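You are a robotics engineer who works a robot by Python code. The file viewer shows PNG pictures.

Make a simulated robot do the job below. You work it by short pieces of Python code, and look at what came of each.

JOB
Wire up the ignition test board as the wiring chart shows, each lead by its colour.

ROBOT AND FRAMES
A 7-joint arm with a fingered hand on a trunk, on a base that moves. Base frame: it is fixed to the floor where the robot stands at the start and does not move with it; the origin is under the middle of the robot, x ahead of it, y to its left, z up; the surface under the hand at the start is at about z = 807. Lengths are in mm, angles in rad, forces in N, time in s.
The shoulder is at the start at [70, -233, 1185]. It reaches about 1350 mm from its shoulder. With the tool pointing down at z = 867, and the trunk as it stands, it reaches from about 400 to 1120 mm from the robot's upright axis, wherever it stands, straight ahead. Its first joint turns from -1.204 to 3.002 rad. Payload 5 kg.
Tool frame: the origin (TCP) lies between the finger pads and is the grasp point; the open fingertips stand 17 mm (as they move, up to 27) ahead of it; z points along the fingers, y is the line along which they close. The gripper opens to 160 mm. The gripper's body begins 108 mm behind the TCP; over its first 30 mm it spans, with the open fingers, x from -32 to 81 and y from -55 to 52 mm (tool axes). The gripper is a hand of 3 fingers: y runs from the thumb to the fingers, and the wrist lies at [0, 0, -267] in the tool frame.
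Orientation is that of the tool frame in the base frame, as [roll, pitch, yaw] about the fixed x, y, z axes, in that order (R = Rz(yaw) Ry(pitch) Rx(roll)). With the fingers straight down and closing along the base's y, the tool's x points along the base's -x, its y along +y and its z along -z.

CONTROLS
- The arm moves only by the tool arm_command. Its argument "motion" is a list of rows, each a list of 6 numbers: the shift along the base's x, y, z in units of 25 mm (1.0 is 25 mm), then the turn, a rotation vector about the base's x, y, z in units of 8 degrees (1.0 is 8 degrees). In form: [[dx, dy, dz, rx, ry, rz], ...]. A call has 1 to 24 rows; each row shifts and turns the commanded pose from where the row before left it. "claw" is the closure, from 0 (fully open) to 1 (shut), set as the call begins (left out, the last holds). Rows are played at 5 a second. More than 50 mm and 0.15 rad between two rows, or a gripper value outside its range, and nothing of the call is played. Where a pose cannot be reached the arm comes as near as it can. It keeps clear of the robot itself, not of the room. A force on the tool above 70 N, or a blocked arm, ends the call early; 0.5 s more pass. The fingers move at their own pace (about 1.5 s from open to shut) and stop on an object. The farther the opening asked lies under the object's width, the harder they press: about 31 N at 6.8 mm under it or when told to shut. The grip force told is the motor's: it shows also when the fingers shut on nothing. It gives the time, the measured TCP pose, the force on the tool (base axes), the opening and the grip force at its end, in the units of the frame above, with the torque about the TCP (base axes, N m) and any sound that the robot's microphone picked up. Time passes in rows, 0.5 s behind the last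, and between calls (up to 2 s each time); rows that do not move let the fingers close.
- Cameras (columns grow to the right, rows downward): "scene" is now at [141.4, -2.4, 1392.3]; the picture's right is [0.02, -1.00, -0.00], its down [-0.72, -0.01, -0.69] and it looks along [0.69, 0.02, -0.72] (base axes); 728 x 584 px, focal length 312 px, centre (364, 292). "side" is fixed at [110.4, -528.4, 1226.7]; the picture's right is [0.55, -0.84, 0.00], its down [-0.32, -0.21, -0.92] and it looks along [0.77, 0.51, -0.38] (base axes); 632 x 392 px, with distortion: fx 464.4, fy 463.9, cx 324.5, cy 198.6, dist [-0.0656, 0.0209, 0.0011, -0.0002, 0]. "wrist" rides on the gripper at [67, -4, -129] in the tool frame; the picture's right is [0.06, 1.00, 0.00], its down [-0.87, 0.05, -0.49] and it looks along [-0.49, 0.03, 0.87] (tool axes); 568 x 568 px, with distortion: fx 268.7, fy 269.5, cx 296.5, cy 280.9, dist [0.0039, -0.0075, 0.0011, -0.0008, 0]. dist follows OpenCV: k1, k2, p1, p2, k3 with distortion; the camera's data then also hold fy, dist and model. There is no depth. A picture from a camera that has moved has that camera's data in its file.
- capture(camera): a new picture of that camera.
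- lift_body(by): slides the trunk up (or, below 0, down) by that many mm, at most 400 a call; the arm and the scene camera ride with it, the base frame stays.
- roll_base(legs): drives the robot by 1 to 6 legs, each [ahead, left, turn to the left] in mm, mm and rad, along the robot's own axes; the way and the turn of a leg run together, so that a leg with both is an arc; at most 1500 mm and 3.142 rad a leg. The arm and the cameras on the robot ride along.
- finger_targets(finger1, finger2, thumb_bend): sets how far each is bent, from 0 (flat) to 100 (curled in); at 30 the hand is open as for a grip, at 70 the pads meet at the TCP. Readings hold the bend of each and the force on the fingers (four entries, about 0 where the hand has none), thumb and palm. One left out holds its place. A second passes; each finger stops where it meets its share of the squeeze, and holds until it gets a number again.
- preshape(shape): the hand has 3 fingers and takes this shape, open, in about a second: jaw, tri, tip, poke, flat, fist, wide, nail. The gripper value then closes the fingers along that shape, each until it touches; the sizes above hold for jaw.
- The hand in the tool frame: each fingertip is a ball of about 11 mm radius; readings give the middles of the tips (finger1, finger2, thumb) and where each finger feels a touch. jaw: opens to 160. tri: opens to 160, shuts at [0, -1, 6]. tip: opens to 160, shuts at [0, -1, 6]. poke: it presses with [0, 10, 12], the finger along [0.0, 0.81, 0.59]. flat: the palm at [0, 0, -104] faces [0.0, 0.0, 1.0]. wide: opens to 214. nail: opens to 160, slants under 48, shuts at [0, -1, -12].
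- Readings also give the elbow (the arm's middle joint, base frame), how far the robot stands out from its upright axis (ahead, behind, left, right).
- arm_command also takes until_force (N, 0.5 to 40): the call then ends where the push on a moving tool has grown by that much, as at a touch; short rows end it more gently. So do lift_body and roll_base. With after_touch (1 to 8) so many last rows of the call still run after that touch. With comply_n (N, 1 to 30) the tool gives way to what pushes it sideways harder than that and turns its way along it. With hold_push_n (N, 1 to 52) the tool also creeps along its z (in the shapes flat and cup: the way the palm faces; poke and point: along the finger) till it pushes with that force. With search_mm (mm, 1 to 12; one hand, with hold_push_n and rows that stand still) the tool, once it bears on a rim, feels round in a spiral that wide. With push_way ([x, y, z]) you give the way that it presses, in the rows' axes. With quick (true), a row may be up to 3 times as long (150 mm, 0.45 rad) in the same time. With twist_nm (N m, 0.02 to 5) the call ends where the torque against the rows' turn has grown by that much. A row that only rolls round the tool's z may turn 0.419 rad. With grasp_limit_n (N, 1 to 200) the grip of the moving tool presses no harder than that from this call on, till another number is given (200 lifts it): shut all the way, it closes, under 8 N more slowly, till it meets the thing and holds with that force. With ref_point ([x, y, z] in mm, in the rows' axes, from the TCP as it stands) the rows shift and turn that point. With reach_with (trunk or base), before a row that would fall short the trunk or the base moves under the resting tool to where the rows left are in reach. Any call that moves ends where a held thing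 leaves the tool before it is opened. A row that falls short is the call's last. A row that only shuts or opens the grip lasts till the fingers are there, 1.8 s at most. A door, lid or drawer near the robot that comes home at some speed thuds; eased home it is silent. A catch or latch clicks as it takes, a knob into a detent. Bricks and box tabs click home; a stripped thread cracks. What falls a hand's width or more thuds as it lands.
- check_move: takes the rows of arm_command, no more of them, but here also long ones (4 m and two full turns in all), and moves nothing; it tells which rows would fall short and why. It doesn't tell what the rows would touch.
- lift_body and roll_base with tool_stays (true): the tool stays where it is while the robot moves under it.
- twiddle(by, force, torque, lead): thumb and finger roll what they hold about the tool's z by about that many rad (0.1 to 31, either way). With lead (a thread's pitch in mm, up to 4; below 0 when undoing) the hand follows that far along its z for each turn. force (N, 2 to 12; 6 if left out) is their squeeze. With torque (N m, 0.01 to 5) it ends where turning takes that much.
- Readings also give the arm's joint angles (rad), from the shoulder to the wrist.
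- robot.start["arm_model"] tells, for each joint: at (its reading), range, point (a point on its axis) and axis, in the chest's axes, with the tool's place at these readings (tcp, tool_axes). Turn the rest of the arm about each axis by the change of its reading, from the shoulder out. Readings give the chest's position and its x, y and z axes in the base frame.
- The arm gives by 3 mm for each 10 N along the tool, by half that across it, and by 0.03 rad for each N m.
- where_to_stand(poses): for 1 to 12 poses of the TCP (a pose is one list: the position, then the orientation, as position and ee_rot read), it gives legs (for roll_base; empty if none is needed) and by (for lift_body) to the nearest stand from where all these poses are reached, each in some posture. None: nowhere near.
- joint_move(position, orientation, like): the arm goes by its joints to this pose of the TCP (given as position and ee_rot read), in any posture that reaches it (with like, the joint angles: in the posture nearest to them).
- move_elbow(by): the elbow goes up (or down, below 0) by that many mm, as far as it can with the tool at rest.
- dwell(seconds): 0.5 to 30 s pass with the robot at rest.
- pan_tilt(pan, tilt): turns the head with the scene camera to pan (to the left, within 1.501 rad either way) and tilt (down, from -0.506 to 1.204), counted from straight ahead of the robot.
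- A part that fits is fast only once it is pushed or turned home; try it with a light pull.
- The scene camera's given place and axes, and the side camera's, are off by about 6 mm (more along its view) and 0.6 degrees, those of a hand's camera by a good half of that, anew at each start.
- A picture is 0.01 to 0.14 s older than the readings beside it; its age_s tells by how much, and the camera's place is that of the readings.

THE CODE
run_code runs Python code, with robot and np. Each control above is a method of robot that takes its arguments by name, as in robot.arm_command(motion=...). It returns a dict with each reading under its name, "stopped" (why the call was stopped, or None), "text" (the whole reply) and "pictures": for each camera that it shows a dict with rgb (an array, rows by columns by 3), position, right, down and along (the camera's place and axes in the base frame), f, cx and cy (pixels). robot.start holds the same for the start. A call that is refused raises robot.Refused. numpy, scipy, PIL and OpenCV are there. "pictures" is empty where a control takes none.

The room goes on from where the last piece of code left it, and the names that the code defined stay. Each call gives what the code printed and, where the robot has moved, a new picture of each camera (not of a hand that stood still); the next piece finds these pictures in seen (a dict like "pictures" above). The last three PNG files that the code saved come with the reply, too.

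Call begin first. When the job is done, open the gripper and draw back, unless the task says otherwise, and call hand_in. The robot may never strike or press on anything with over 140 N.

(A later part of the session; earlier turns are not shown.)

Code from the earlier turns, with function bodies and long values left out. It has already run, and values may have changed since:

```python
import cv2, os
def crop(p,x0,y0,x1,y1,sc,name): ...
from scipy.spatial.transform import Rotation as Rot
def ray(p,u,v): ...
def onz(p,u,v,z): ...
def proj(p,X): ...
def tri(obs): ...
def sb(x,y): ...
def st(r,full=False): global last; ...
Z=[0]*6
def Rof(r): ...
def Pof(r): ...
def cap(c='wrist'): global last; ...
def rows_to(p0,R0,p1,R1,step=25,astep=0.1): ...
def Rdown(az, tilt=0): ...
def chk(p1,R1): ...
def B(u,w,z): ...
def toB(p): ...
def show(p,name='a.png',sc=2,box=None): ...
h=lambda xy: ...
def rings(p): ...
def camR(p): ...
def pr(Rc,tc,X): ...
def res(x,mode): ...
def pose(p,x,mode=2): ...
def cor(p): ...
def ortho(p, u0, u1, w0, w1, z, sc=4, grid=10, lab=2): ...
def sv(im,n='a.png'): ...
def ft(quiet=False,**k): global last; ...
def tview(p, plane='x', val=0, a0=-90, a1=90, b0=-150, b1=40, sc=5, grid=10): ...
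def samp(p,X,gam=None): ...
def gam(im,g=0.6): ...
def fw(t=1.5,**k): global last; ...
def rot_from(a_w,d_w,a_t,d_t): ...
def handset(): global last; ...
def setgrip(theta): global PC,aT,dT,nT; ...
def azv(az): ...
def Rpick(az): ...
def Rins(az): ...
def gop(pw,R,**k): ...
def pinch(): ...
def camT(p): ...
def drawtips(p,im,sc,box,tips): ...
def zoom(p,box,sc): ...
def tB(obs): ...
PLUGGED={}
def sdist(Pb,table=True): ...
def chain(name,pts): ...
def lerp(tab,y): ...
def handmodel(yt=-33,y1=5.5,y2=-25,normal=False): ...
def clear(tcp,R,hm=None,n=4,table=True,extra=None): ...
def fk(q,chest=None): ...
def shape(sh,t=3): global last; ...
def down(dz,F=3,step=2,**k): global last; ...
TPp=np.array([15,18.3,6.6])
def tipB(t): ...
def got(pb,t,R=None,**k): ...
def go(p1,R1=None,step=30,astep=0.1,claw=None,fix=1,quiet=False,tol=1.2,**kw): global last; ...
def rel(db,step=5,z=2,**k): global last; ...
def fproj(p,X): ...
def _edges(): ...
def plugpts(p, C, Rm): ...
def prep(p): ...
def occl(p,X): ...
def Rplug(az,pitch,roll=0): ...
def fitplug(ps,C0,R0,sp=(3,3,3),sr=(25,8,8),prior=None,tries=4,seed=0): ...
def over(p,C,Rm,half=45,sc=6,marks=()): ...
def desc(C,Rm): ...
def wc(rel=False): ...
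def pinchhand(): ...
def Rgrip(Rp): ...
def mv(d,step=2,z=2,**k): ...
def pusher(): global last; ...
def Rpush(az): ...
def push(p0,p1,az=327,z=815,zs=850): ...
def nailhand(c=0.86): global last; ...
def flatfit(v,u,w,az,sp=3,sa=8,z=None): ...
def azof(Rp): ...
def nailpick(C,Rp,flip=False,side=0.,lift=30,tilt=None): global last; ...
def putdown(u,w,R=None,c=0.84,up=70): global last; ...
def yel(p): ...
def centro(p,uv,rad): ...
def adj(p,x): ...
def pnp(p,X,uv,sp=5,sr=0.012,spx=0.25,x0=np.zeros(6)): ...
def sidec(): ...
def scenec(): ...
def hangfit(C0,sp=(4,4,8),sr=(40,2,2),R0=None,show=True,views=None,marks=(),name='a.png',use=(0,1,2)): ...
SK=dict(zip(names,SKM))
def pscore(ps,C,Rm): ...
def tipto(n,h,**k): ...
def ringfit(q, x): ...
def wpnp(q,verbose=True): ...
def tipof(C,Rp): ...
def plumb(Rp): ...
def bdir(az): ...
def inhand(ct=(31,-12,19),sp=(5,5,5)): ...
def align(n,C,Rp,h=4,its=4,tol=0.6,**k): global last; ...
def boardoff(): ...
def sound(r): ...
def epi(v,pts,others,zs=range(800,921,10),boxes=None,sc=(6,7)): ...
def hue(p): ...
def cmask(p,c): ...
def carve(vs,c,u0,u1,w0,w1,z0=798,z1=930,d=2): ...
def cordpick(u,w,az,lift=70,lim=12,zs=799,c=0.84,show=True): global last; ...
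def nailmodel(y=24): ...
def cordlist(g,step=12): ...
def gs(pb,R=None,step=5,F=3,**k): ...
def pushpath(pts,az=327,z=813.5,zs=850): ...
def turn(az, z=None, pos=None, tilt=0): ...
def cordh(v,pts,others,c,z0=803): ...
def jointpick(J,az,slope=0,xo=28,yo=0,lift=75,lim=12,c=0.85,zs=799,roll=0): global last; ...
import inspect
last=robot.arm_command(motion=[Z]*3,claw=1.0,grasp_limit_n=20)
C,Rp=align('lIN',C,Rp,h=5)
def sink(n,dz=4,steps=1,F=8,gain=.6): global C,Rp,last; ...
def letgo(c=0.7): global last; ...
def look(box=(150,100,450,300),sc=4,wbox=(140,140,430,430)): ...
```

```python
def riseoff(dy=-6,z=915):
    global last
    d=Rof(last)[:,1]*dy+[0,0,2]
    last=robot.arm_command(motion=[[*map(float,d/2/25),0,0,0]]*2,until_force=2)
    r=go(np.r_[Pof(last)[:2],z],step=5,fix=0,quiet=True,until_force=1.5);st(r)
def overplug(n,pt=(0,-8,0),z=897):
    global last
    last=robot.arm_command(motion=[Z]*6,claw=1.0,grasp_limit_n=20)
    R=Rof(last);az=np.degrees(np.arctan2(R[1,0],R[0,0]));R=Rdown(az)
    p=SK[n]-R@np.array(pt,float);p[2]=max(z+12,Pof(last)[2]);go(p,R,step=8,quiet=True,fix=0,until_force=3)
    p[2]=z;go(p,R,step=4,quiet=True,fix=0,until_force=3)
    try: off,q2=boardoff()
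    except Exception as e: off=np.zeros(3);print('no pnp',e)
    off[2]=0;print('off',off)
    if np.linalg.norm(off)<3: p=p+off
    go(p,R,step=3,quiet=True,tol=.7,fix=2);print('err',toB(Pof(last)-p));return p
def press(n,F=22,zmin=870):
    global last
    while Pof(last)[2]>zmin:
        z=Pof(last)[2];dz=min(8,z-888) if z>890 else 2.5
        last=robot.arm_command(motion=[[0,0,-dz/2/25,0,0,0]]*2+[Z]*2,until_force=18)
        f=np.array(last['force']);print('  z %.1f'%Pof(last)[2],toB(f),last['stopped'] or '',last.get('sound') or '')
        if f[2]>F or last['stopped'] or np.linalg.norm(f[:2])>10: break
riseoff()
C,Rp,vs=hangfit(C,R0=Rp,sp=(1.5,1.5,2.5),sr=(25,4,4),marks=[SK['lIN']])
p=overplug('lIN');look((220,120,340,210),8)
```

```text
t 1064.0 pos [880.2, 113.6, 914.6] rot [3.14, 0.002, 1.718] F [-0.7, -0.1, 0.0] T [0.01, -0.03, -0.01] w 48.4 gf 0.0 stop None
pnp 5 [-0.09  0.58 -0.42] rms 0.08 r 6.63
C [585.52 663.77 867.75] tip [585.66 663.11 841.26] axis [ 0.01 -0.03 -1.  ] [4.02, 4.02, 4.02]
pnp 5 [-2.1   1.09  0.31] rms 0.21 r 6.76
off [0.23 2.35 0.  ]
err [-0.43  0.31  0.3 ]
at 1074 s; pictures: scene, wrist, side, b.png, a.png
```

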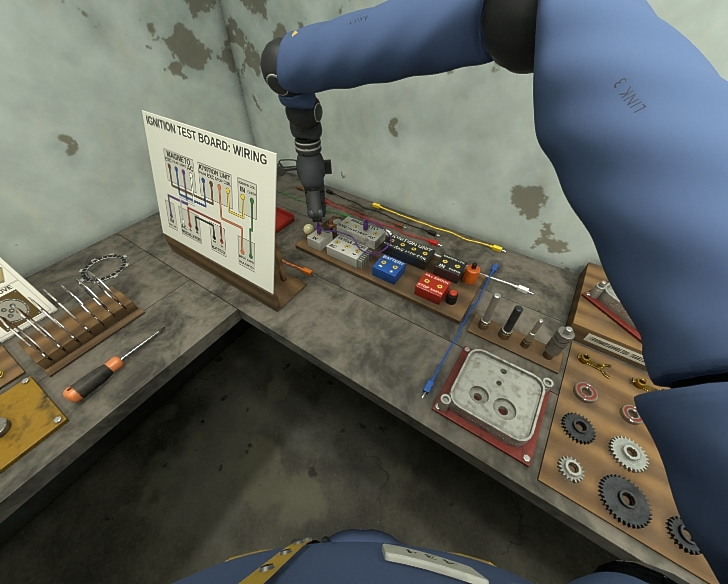

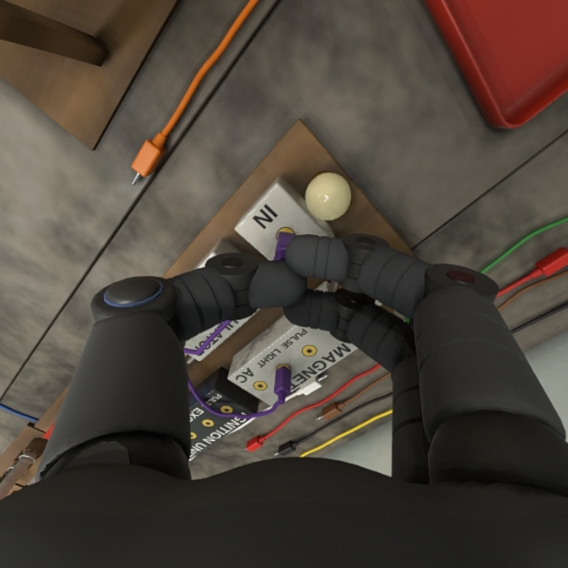

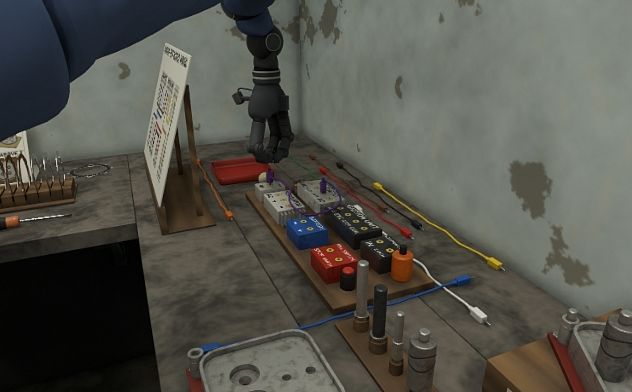

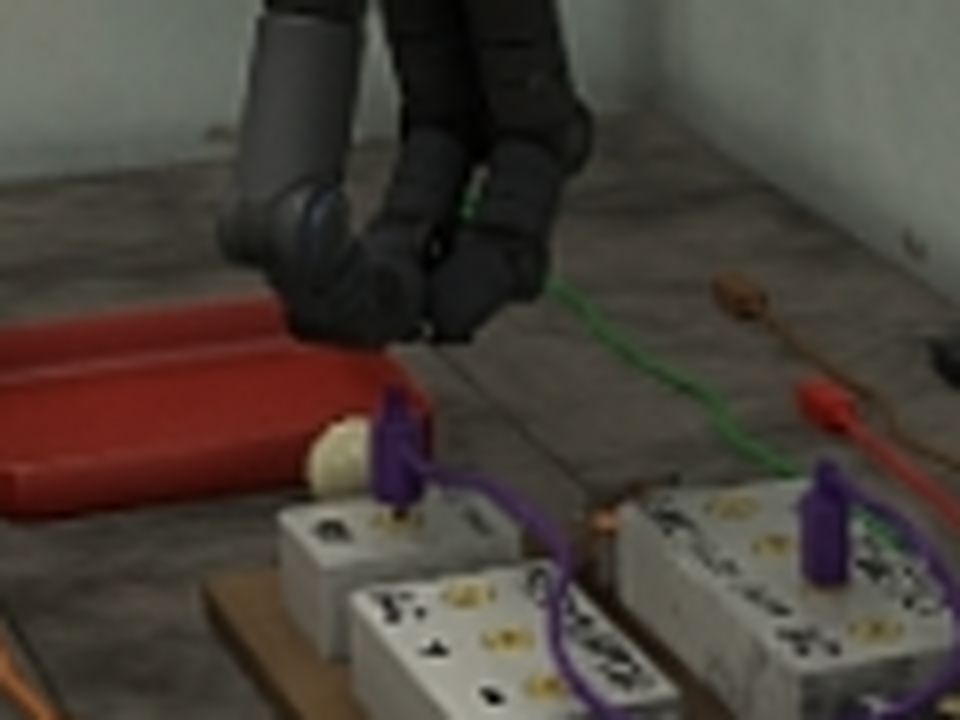

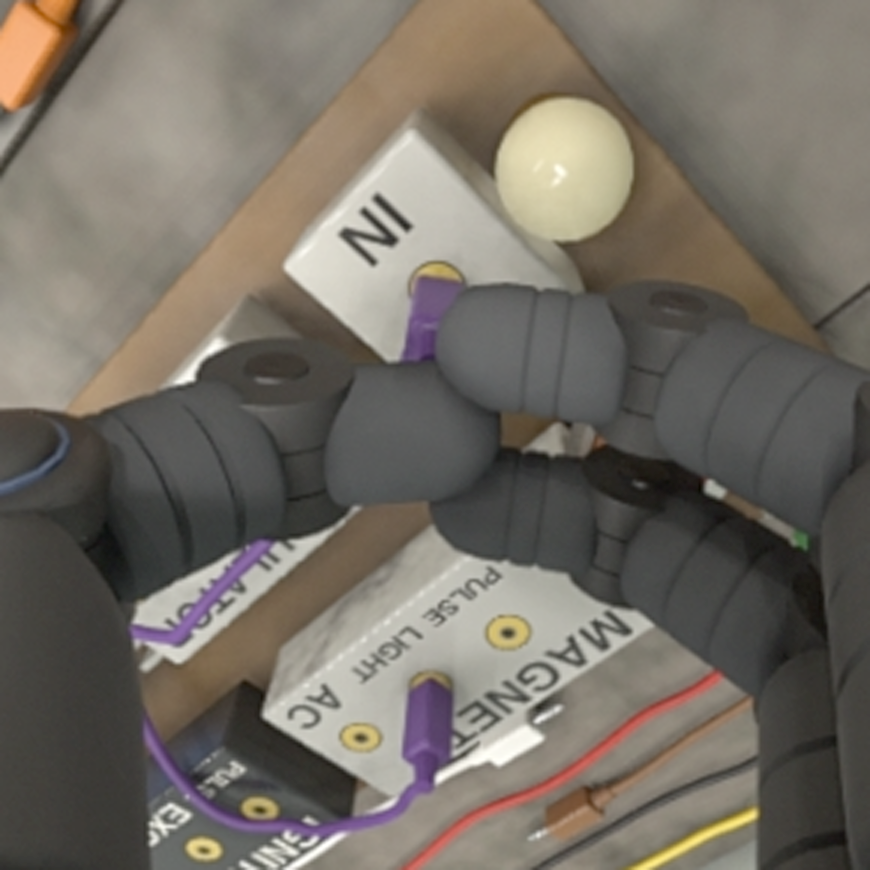

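```python
p=p-np.array([0.1,1.7,0]);go(p,step=3,quiet=True,tol=.7,fix=2);print(toB(Pof(last)-p))
press('lIN')
rel((0,0,35),step=5)
last=robot.arm_command(motion=[Z]*5,claw=.7,grasp_limit_n=200)
C,Rp,vs=hangfit(SK['lIN']+[0,0,13],R0=Rp,sp=(1.5,1.5,4),sr=(25,4,4),marks=[SK['lIN']])
```

```text
[-0.77  0.53  0.7 ]
  z 889.6 [-0.15  0.69  0.5 ]  
  z 886.3 [0.08 0.31 0.2 ]  
  z 884.4 [-0.03  0.5  -0.2 ]  
  z 881.8 [-0.34  0.22  2.2 ]  
  z 881.1 [-1.22  0.32  4.9 ]  
  z 880.9 [-0.11 -0.17  7.7 ]  
  z 878.5 [0.25 0.2  7.2 ]  
  z 875.9 [0.72 0.01 7.7 ]  
  z 875.5 [ 0.04 -0.86 12.2 ]  
  z 874.7 [-1.26 -1.21 15.7 ]  
  z 874.3 [-2.31 -1.36 22.  ]  
  z 873.9 [-3.85 -0.6  26.6 ]  
pnp 7 [ 0.23 -0.37 -0.37] rms 0.10 r 6.49
C [586.01 663.93 859.67] tip [586.88 663.03 833.2 ] axis [ 0.03 -0.03 -1.  ] [3.73, 3.73, 3.71]
at 1095 s; pictures: scene, wrist, side, a.png
```

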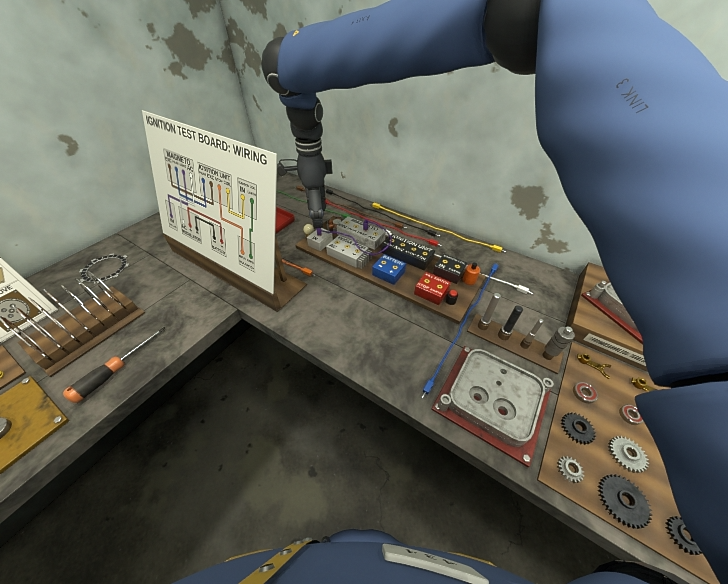

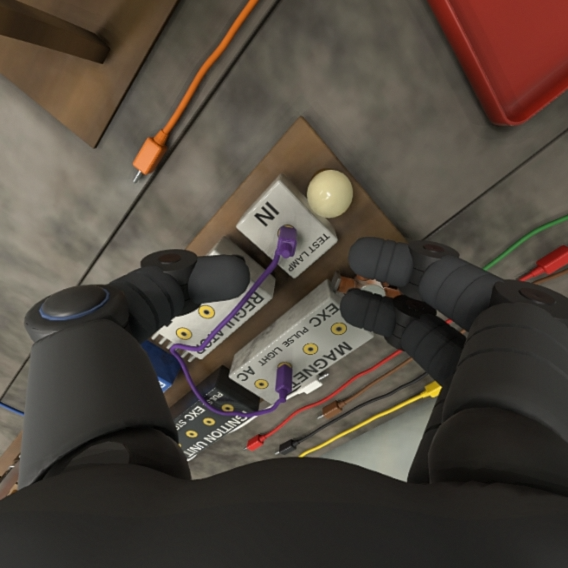

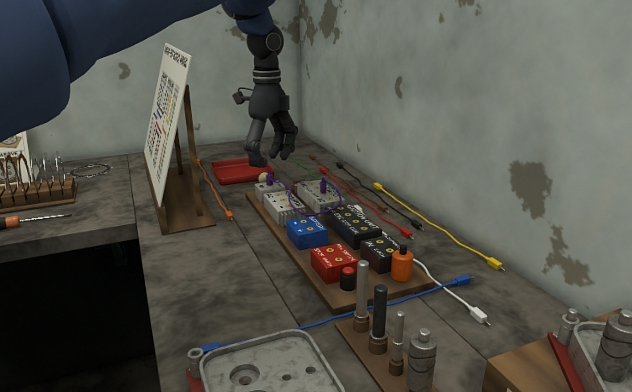

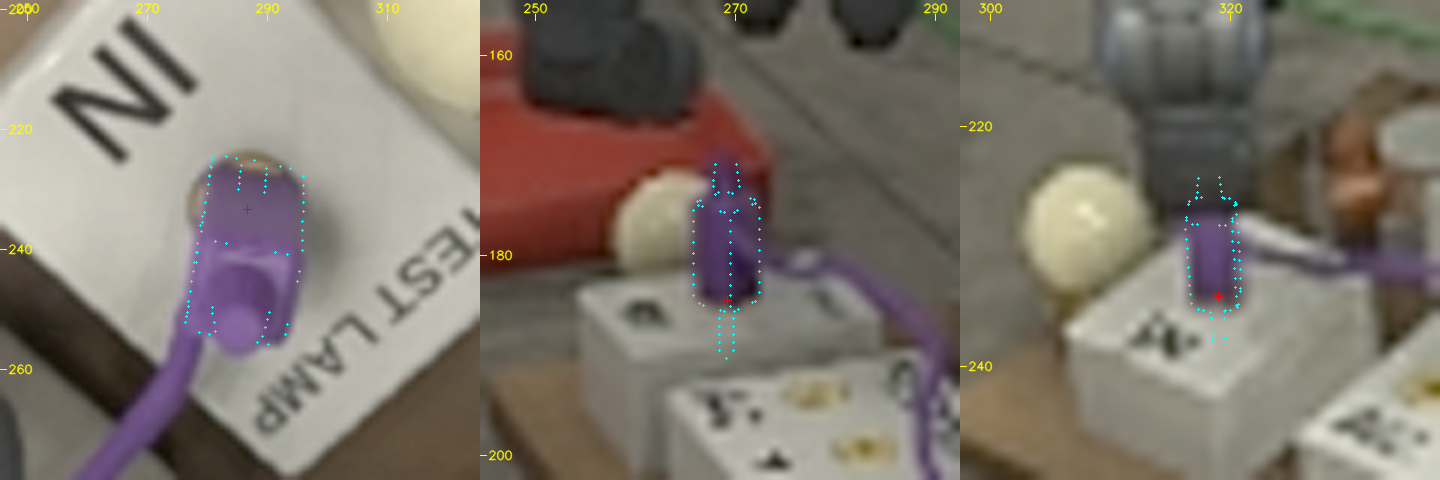

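```python
PLUGGED['lIN']='purple'
rel((-20,20,70),step=10)
last=robot.arm_command(motion=[Z]*3,claw=0.0)
turn(200,pos=(430,720,1010))
q=wpnp(wc());print(last['joint angles'])
sv(ortho(q,140,700,560,960,848,2),'a.png')
look2=lambda box=(150,100,530,330),sc=3.5:sv(zoom(sidec(),box,sc),'b.png')
look2()
```

```text
pnp 12 [ 0.54 -0.56 -0.23] rms 0.11 r 6.56
[2.215, 0.225, -2.239, 1.557, -1.07, 0.627, 0.937]
at 1105 s; pictures: scene, wrist, side, a.png, b.png
```

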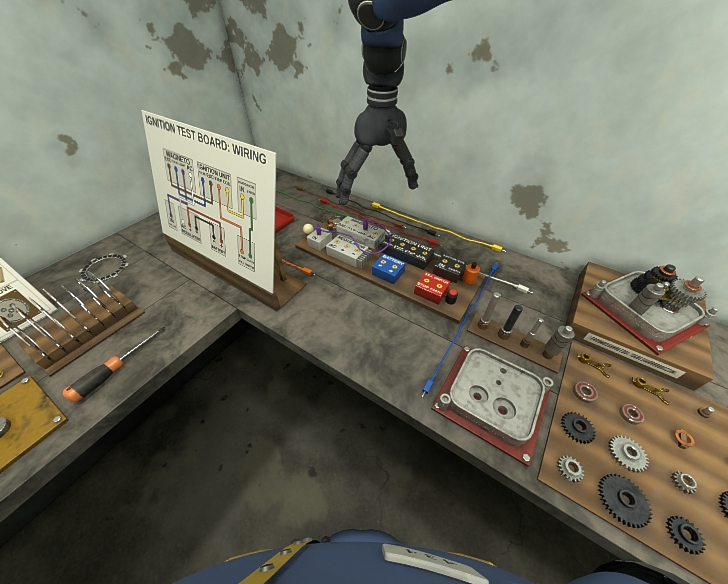

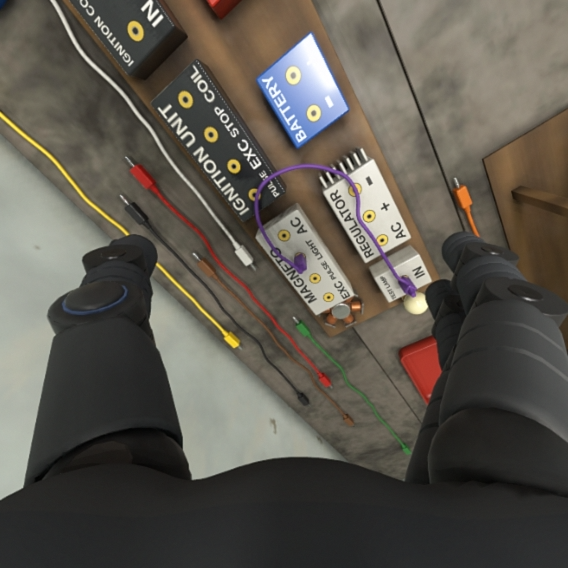

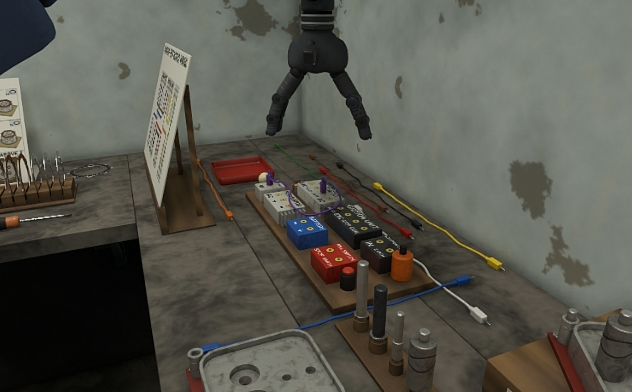

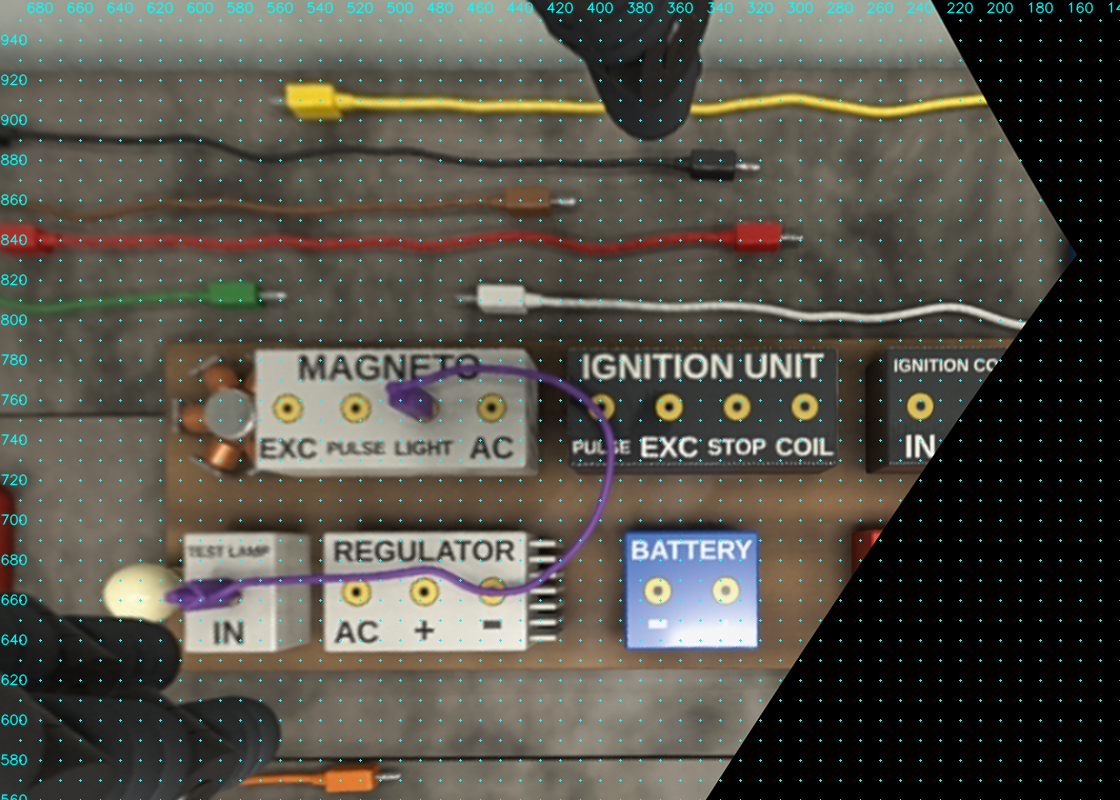

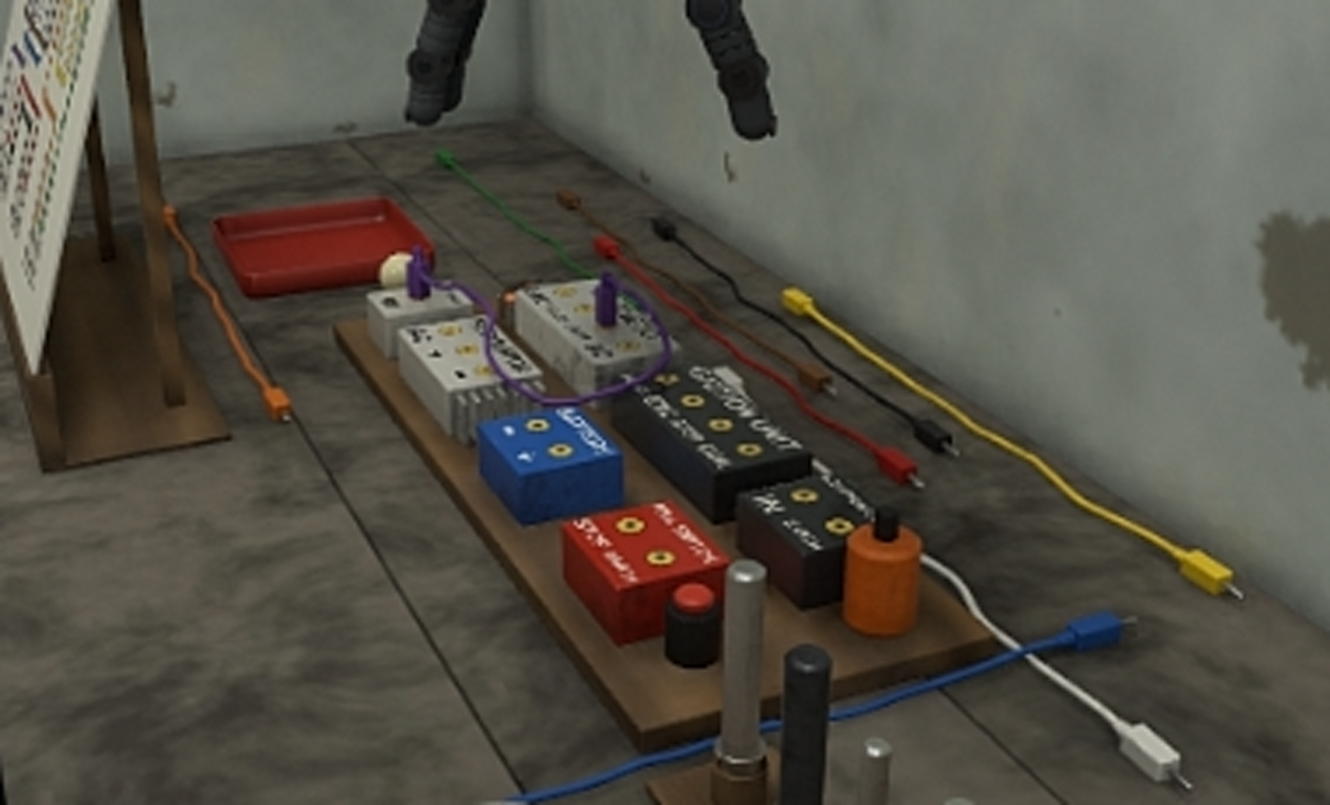

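```python
vs=[wpnp(wc()),sidec()]
g=carve(vs,'purple',380,600,640,800,820,900,1.5);cordlist(g,14)
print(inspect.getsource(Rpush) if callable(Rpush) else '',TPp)
hm=handmodel(-52,18.3);print(np.round(hm[1][[i for i,n in enumerate(hm[0]) if n[:2] in('th','f1','f2')]][::2]))
```

```text
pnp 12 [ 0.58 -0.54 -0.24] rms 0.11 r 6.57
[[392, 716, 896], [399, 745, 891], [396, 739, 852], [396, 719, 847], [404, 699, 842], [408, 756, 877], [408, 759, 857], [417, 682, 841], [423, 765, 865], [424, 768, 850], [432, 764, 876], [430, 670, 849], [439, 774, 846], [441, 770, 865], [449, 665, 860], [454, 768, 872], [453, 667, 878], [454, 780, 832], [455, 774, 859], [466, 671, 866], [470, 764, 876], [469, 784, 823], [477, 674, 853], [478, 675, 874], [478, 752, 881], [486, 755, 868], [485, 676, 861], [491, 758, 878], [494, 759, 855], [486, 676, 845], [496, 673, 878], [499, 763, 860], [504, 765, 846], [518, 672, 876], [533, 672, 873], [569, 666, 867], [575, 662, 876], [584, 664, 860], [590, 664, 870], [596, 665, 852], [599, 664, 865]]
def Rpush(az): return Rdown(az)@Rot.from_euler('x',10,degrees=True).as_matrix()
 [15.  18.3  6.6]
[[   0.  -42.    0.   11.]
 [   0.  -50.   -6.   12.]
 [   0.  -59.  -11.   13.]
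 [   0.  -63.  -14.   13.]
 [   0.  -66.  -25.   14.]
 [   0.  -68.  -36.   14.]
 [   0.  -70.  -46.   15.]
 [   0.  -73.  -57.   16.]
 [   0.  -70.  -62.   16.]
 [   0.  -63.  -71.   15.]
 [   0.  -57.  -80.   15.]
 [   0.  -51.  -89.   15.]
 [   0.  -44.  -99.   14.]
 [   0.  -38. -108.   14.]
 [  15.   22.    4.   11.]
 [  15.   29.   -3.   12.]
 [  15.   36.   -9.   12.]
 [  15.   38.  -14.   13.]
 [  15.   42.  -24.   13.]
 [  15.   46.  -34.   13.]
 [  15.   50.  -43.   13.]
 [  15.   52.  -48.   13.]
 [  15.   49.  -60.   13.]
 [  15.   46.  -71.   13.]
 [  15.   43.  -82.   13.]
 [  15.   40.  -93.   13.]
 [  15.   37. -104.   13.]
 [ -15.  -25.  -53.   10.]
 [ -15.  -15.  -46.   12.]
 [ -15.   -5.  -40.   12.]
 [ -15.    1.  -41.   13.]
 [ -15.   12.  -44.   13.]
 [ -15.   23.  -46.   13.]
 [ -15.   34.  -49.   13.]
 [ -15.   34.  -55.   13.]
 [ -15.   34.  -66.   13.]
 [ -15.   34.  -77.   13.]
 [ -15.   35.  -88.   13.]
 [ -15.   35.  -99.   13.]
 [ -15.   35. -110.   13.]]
at 1105 s; pictures: none, as the robot has not moved
```

```python
turn(147,pos=(460,680,980))
pusher()
def sweep(pts,az=147,z=860,zs=905,F=4,back=5,up=True):
    R=Rpush(az);hm=handmodel(-52,18.3)
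    for q in (pts[0],pts[-1]): print(clear(B(q[0],q[1],q[2] if len(q)>2 else z)-R@TPp,R,hm,table=False,n=2))
    got((*pts[0][:2],zs+15),TPp,R,quiet=True,fix=0);got((*pts[0][:2],zs),TPp,R,quiet=True,tol=1.5)
    cur=tipB(TPp)
    for q in pts:
        q=np.array([q[0],q[1],q[2] if len(q)>2 else z],float)
        rel(q-cur,step=4,z=0,until_force=F);cur=q
        if last['stopped']: st(last);print('at',tipB(TPp));break
    d=np.array(pts[-2][:2],float)-pts[-1][:2];d=d/(np.linalg.norm(d)+1e-9)*back
    rel((*d,0));print(tipB(TPp))
    if up: rel((0,0,zs+15-tipB(TPp)[2]),step=5,until_force=3)
sweep([(480,648),(480,703)])
sweep([(425,792),(425,722)])
q=wpnp(wc());sv(ortho(q,300,640,600,820,855,3),'a.png');look2((220,140,420,260),6)
```

```text
jaw [[15.5, 90.5, 5.5], [-14.8, 90.8, 5.9], [0.5, -91.7, 4.9]]
{'finger2': 100} [[15.5, 90.5, 5.5], [-14.7, -24.2, -51.7], [0.5, -91.7, 4.9]] [30.0, 100.0, 30.0] [0.1, 0.1, 0.0, 0.0, 0.1, 0.0] w 168.4 gf 0.0 F [-0.6, 0.1, 0.2]
{'finger1': 66, 'thumb_bend': 45} [[14.8, 17.9, 6.2], [-14.7, -24.2, -51.7], [-0.4, -57.1, 1.9]] [66.0, 100.0, 38.0] [0.0, 0.0, 0.0, 0.1, 0.0, 0.0] w 62.4 gf 0.0 F [0.4, 0.2, 0.0]
[(1.6, 'reg', 'f1_0'), (32.1, 'base', 'f1_0')]
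[(4.6, 'reg', 'f1_0'), (15.2, 'mag', 'f1_0')]
[479.06 695.97 860.16]
[(5.4, 'unit', 'f1_0'), (6.4, 'mag', 'f1_0')]
[(5.3, 'unit', 'f1_0'), (5.8, 'mag', 'f1_0')]
[425.22 726.29 861.48]
pnp 15 [ 0.1   0.09 -0.5 ] rms 0.08 r 6.54
at 1148 s; pictures: scene, wrist, side, a.png, b.png
```

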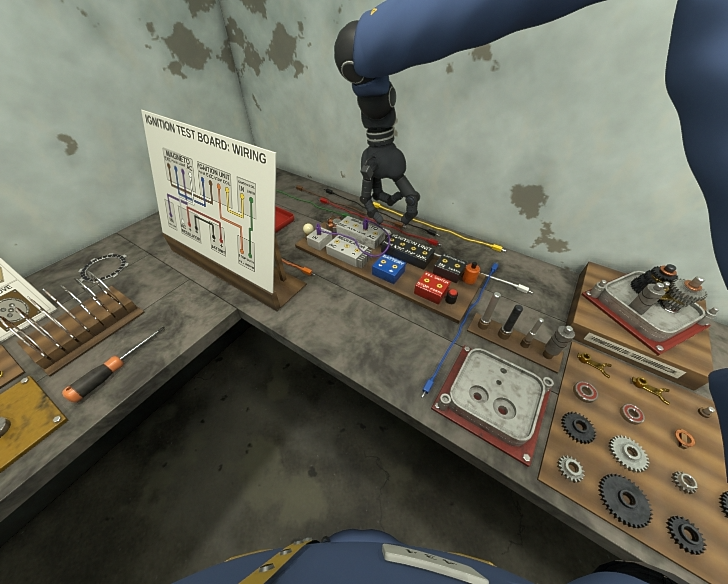

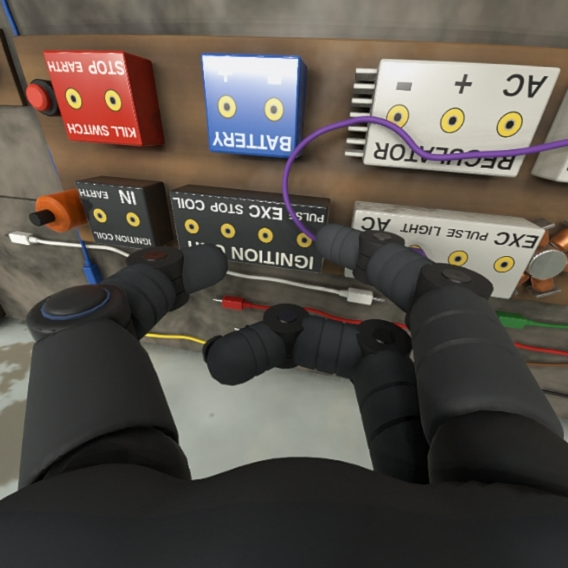

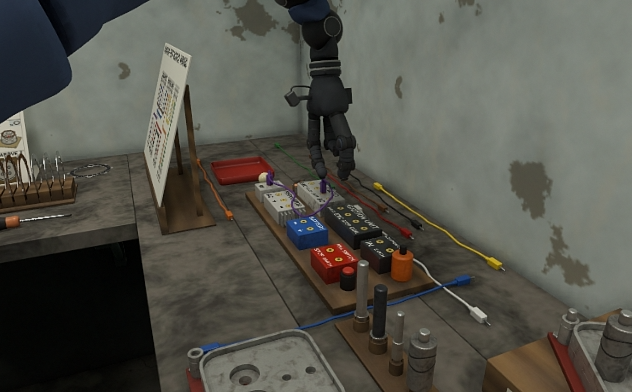

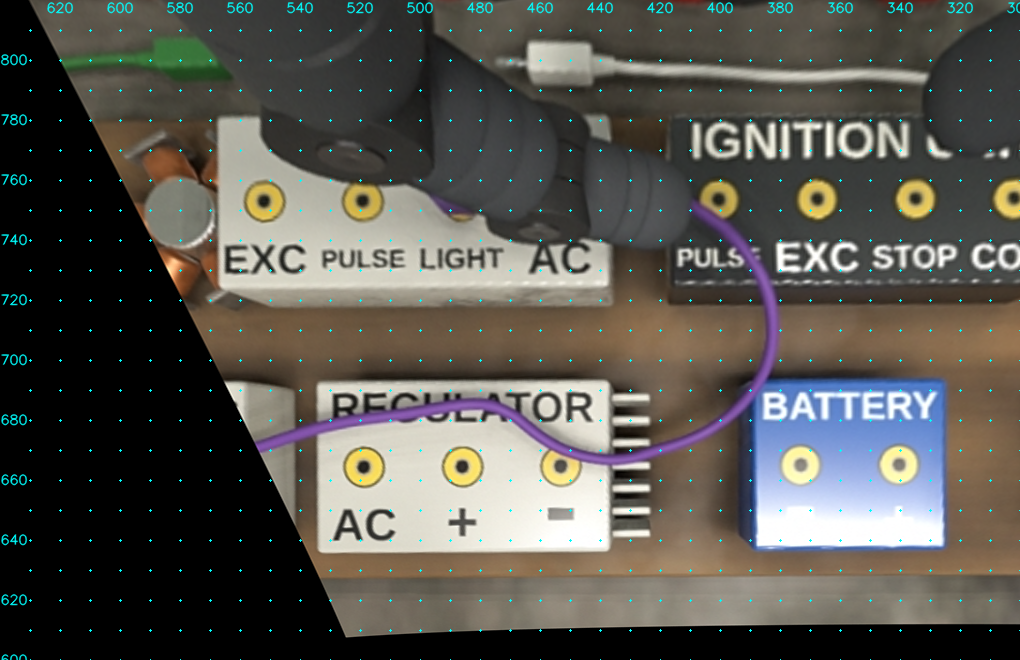

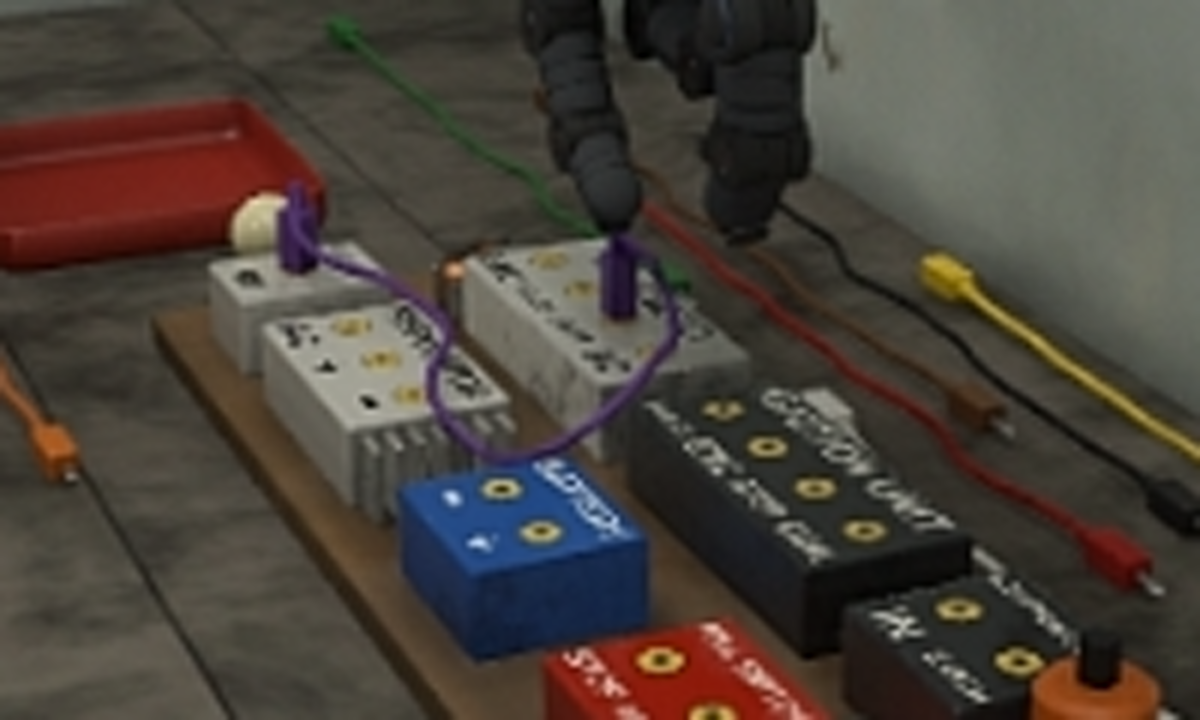

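```python
PROLL=10
def Rpush(az): return Rdown(az)@Rot.from_euler('x',PROLL,degrees=True).as_matrix()
PROLL=18
rel((0,0,25),step=10)
go(Pof(last),Rpush(200),quiet=True,fix=0)
sweep([(440,706,862),(445,640,860),(452,612,848),(455,610,842)],az=237,back=0,up=False)
look2((220,140,420,260),6);sv(gam(zoom(cap(),(100,60,480,440),2.5),.7),'a.png')
```

```text
[(7.0, 'reg', 'f1_0'), (13.5, 'mag', 'f1_0')]
[(8.4, 'reg', 'th0'), (11.3, 'chart', 'wrist1')]
[456.3  608.94 841.7 ]
at 1166 s; pictures: scene, wrist, side, b.png, a.png
```

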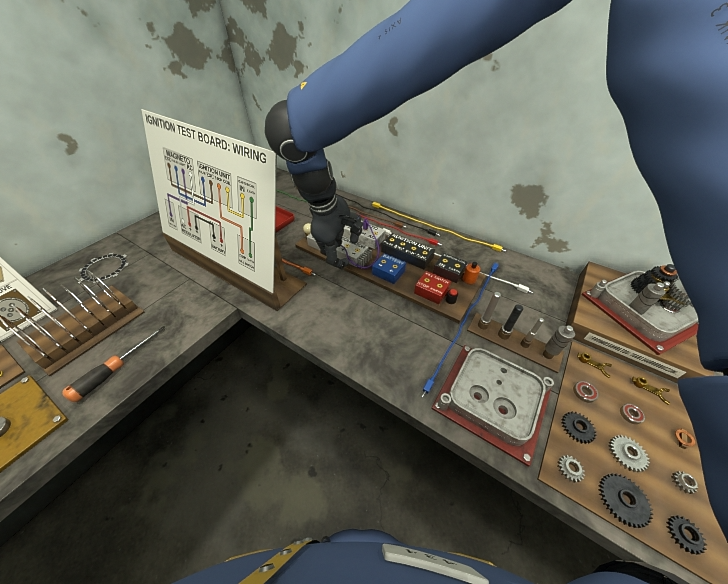

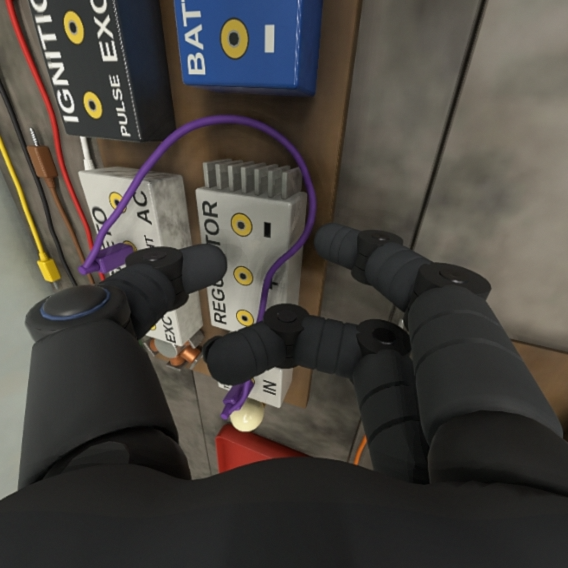

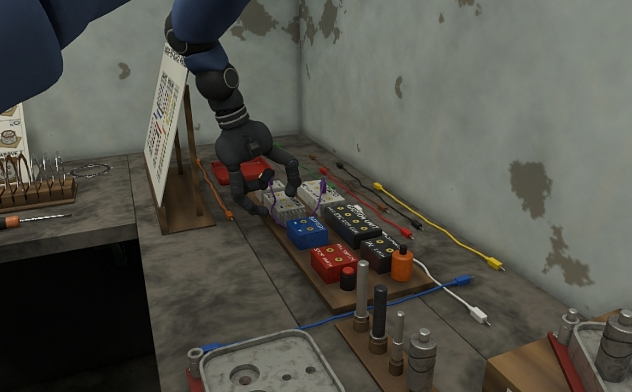

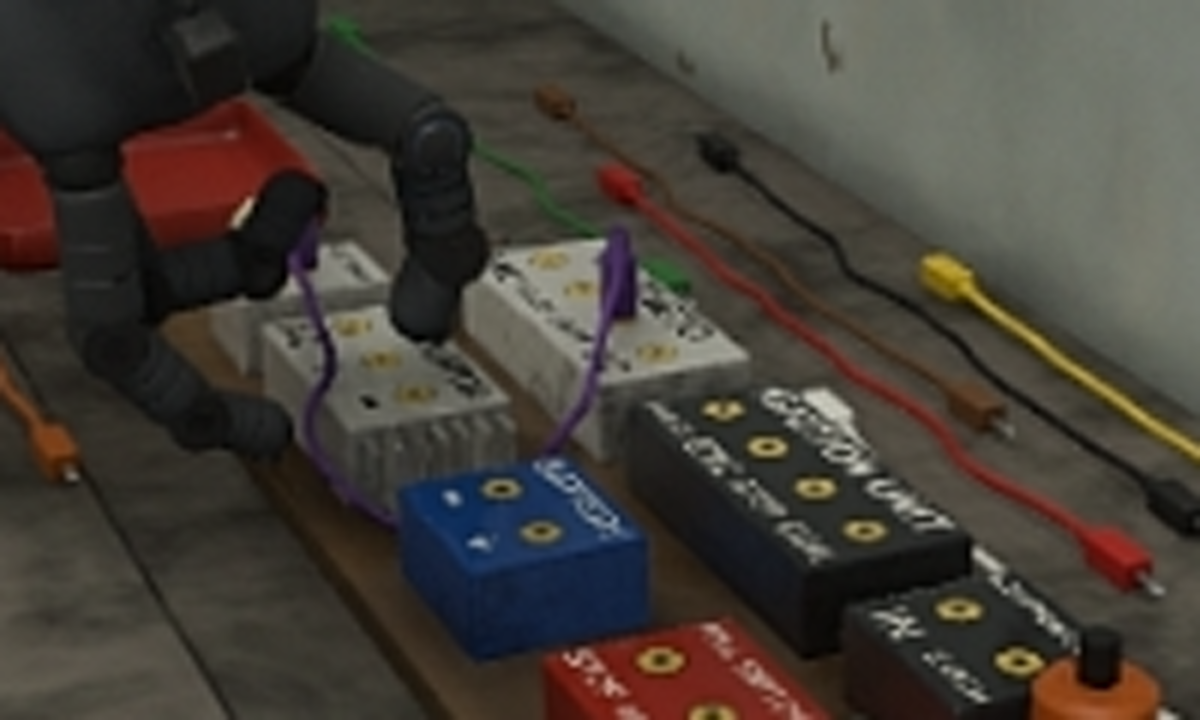

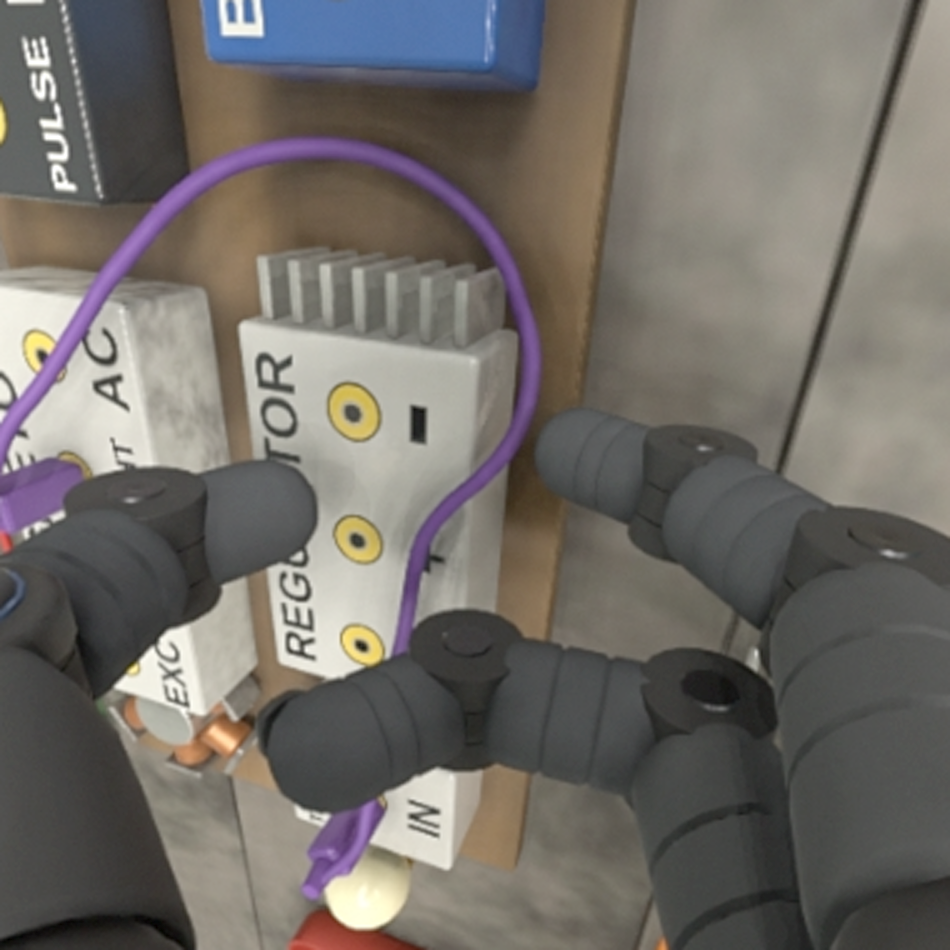

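```python
rel((-8,0,25),step=5,until_force=3);rel((-20,30,50),step=8,until_force=3)
go(B(470,690,960),Rdown(237),quiet=True,fix=0)
vs=[wpnp(wc()),sidec(),scenec()]
sv(ortho(vs[0],340,640,580,820,850,3),'a.png');look2((220,140,420,260),6)
cordh(vs[0],[],vs[1:],'purple')
g=carve(vs[:2],'purple',380,580,600,700,815,895,1.5);cordlist(g,12)
```

```text
pnp 7 [0.37 0.41 0.03] rms 0.08 r 6.41
[[406, 696, 843], [420, 639, 821], [432, 630, 830], [447, 625, 840], [448, 632, 865], [455, 629, 850], [460, 636, 865], [465, 630, 840], [470, 638, 854], [478, 634, 832], [478, 639, 846], [477, 643, 858], [486, 635, 822], [519, 650, 875], [520, 648, 861], [532, 654, 878], [537, 652, 867], [528, 649, 854], [548, 656, 875], [552, 654, 862], [562, 659, 875], [569, 657, 863], [575, 665, 862], [578, 659, 856]]
at 1172 s; pictures: scene, wrist, side, a.png, b.png
```

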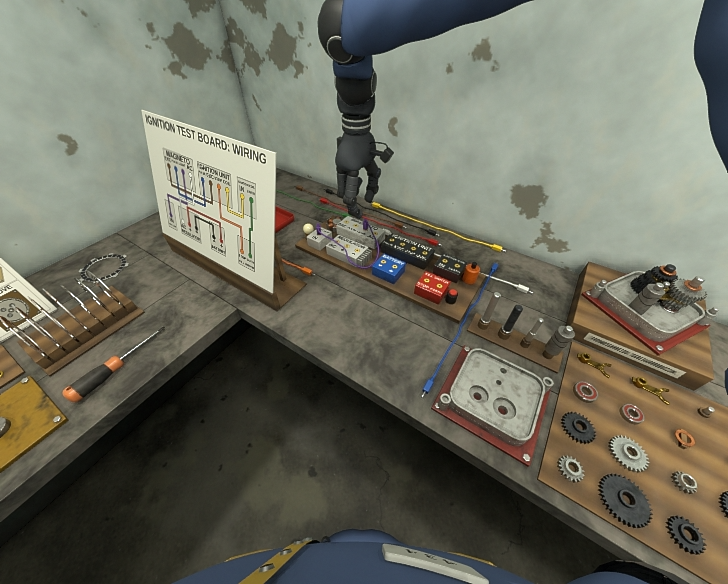

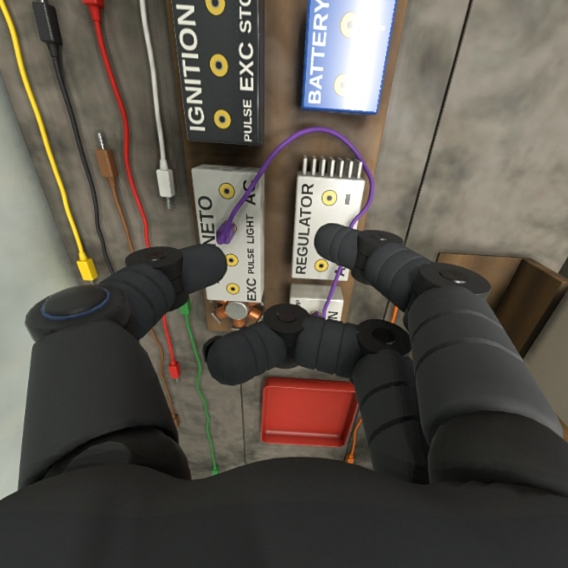

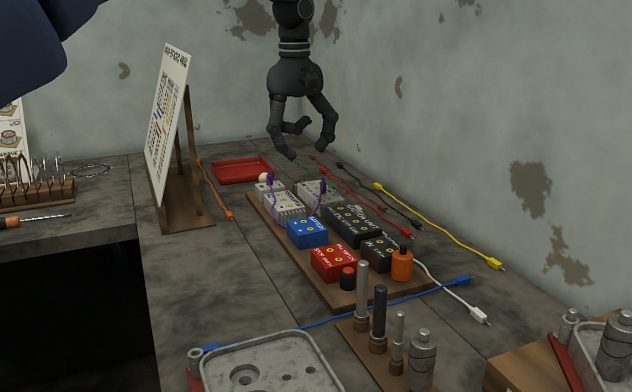

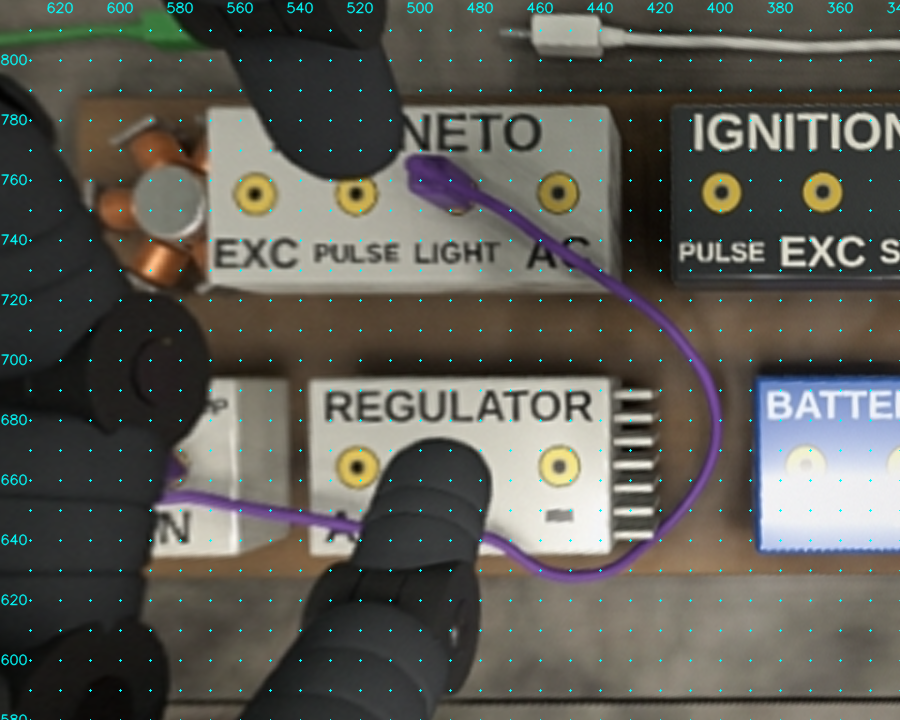

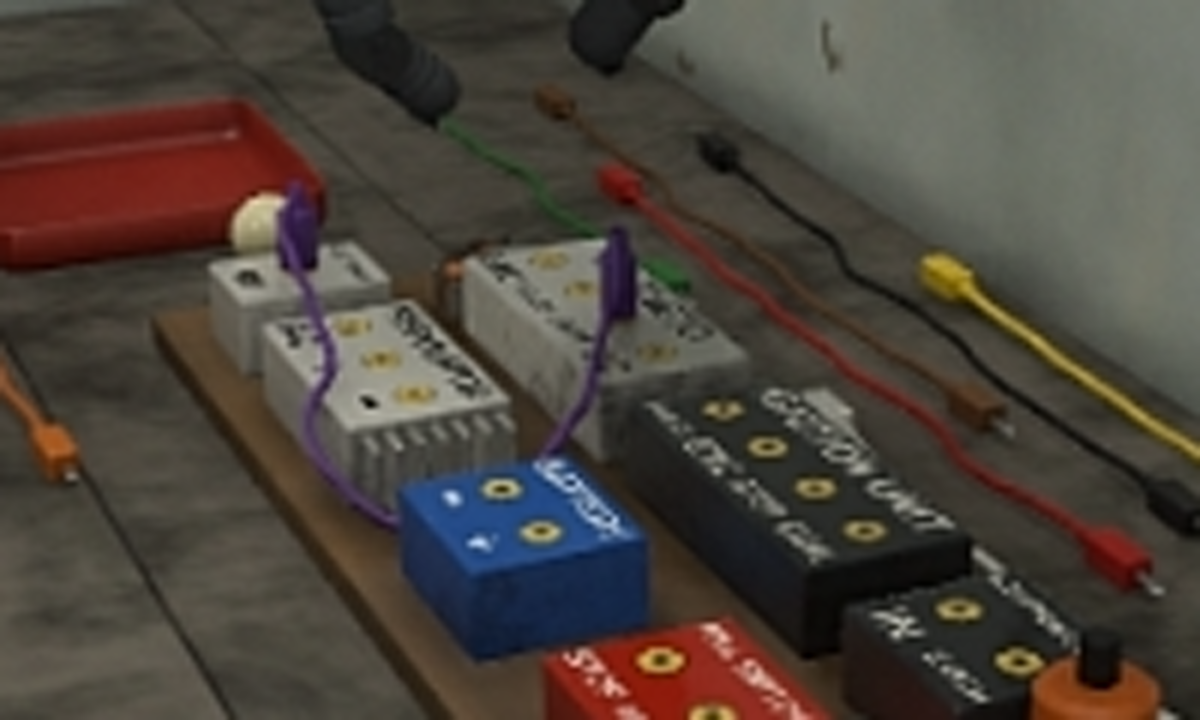

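```python
PROLL=10
rel((-80,-40,90),step=25)
last=robot.arm_command(motion=[Z]*2,grasp_limit_n=200);shape('jaw',3)
turn(160,pos=(360,400,1060))
print(chk(B(680,270,1020),Rdown(147,45)))
go(B(450,250,1040),Rdown(150,30),quiet=True,fix=0)
go(B(690,280,1010),Rdown(147,45),quiet=True,fix=0)
q=wc();sv(cv2.rotate(zoom(q,(60,0,520,440),2.6),cv2.ROTATE_180),'a.png')
```

```text
jaw [[15.3, 91.1, 5.7], [-15.3, 90.0, 6.5], [-0.4, -91.8, 4.7]]
would fall short: row 3, 4 (row 3: the arm would meet the robot's body; short by 61.0 mm and 0.14 rad; no clear posture reaches the last pose from here; it does with the base 0.0 mm ahead and 300.0 to the left; it does with the tool turned by [0.419, 0.175, 0.262] rad about the base axes; with reach_with the robot looks for a place from which the rows are in reach)
fingertips at the last pose, as now bent (base frame): [[641.0, 503.0, 1004.0], [659.0, 490.0, 1025.0], [549.0, 345.0, 1016.0]]
at 1185 s; pictures: scene, wrist, side, a.png
```

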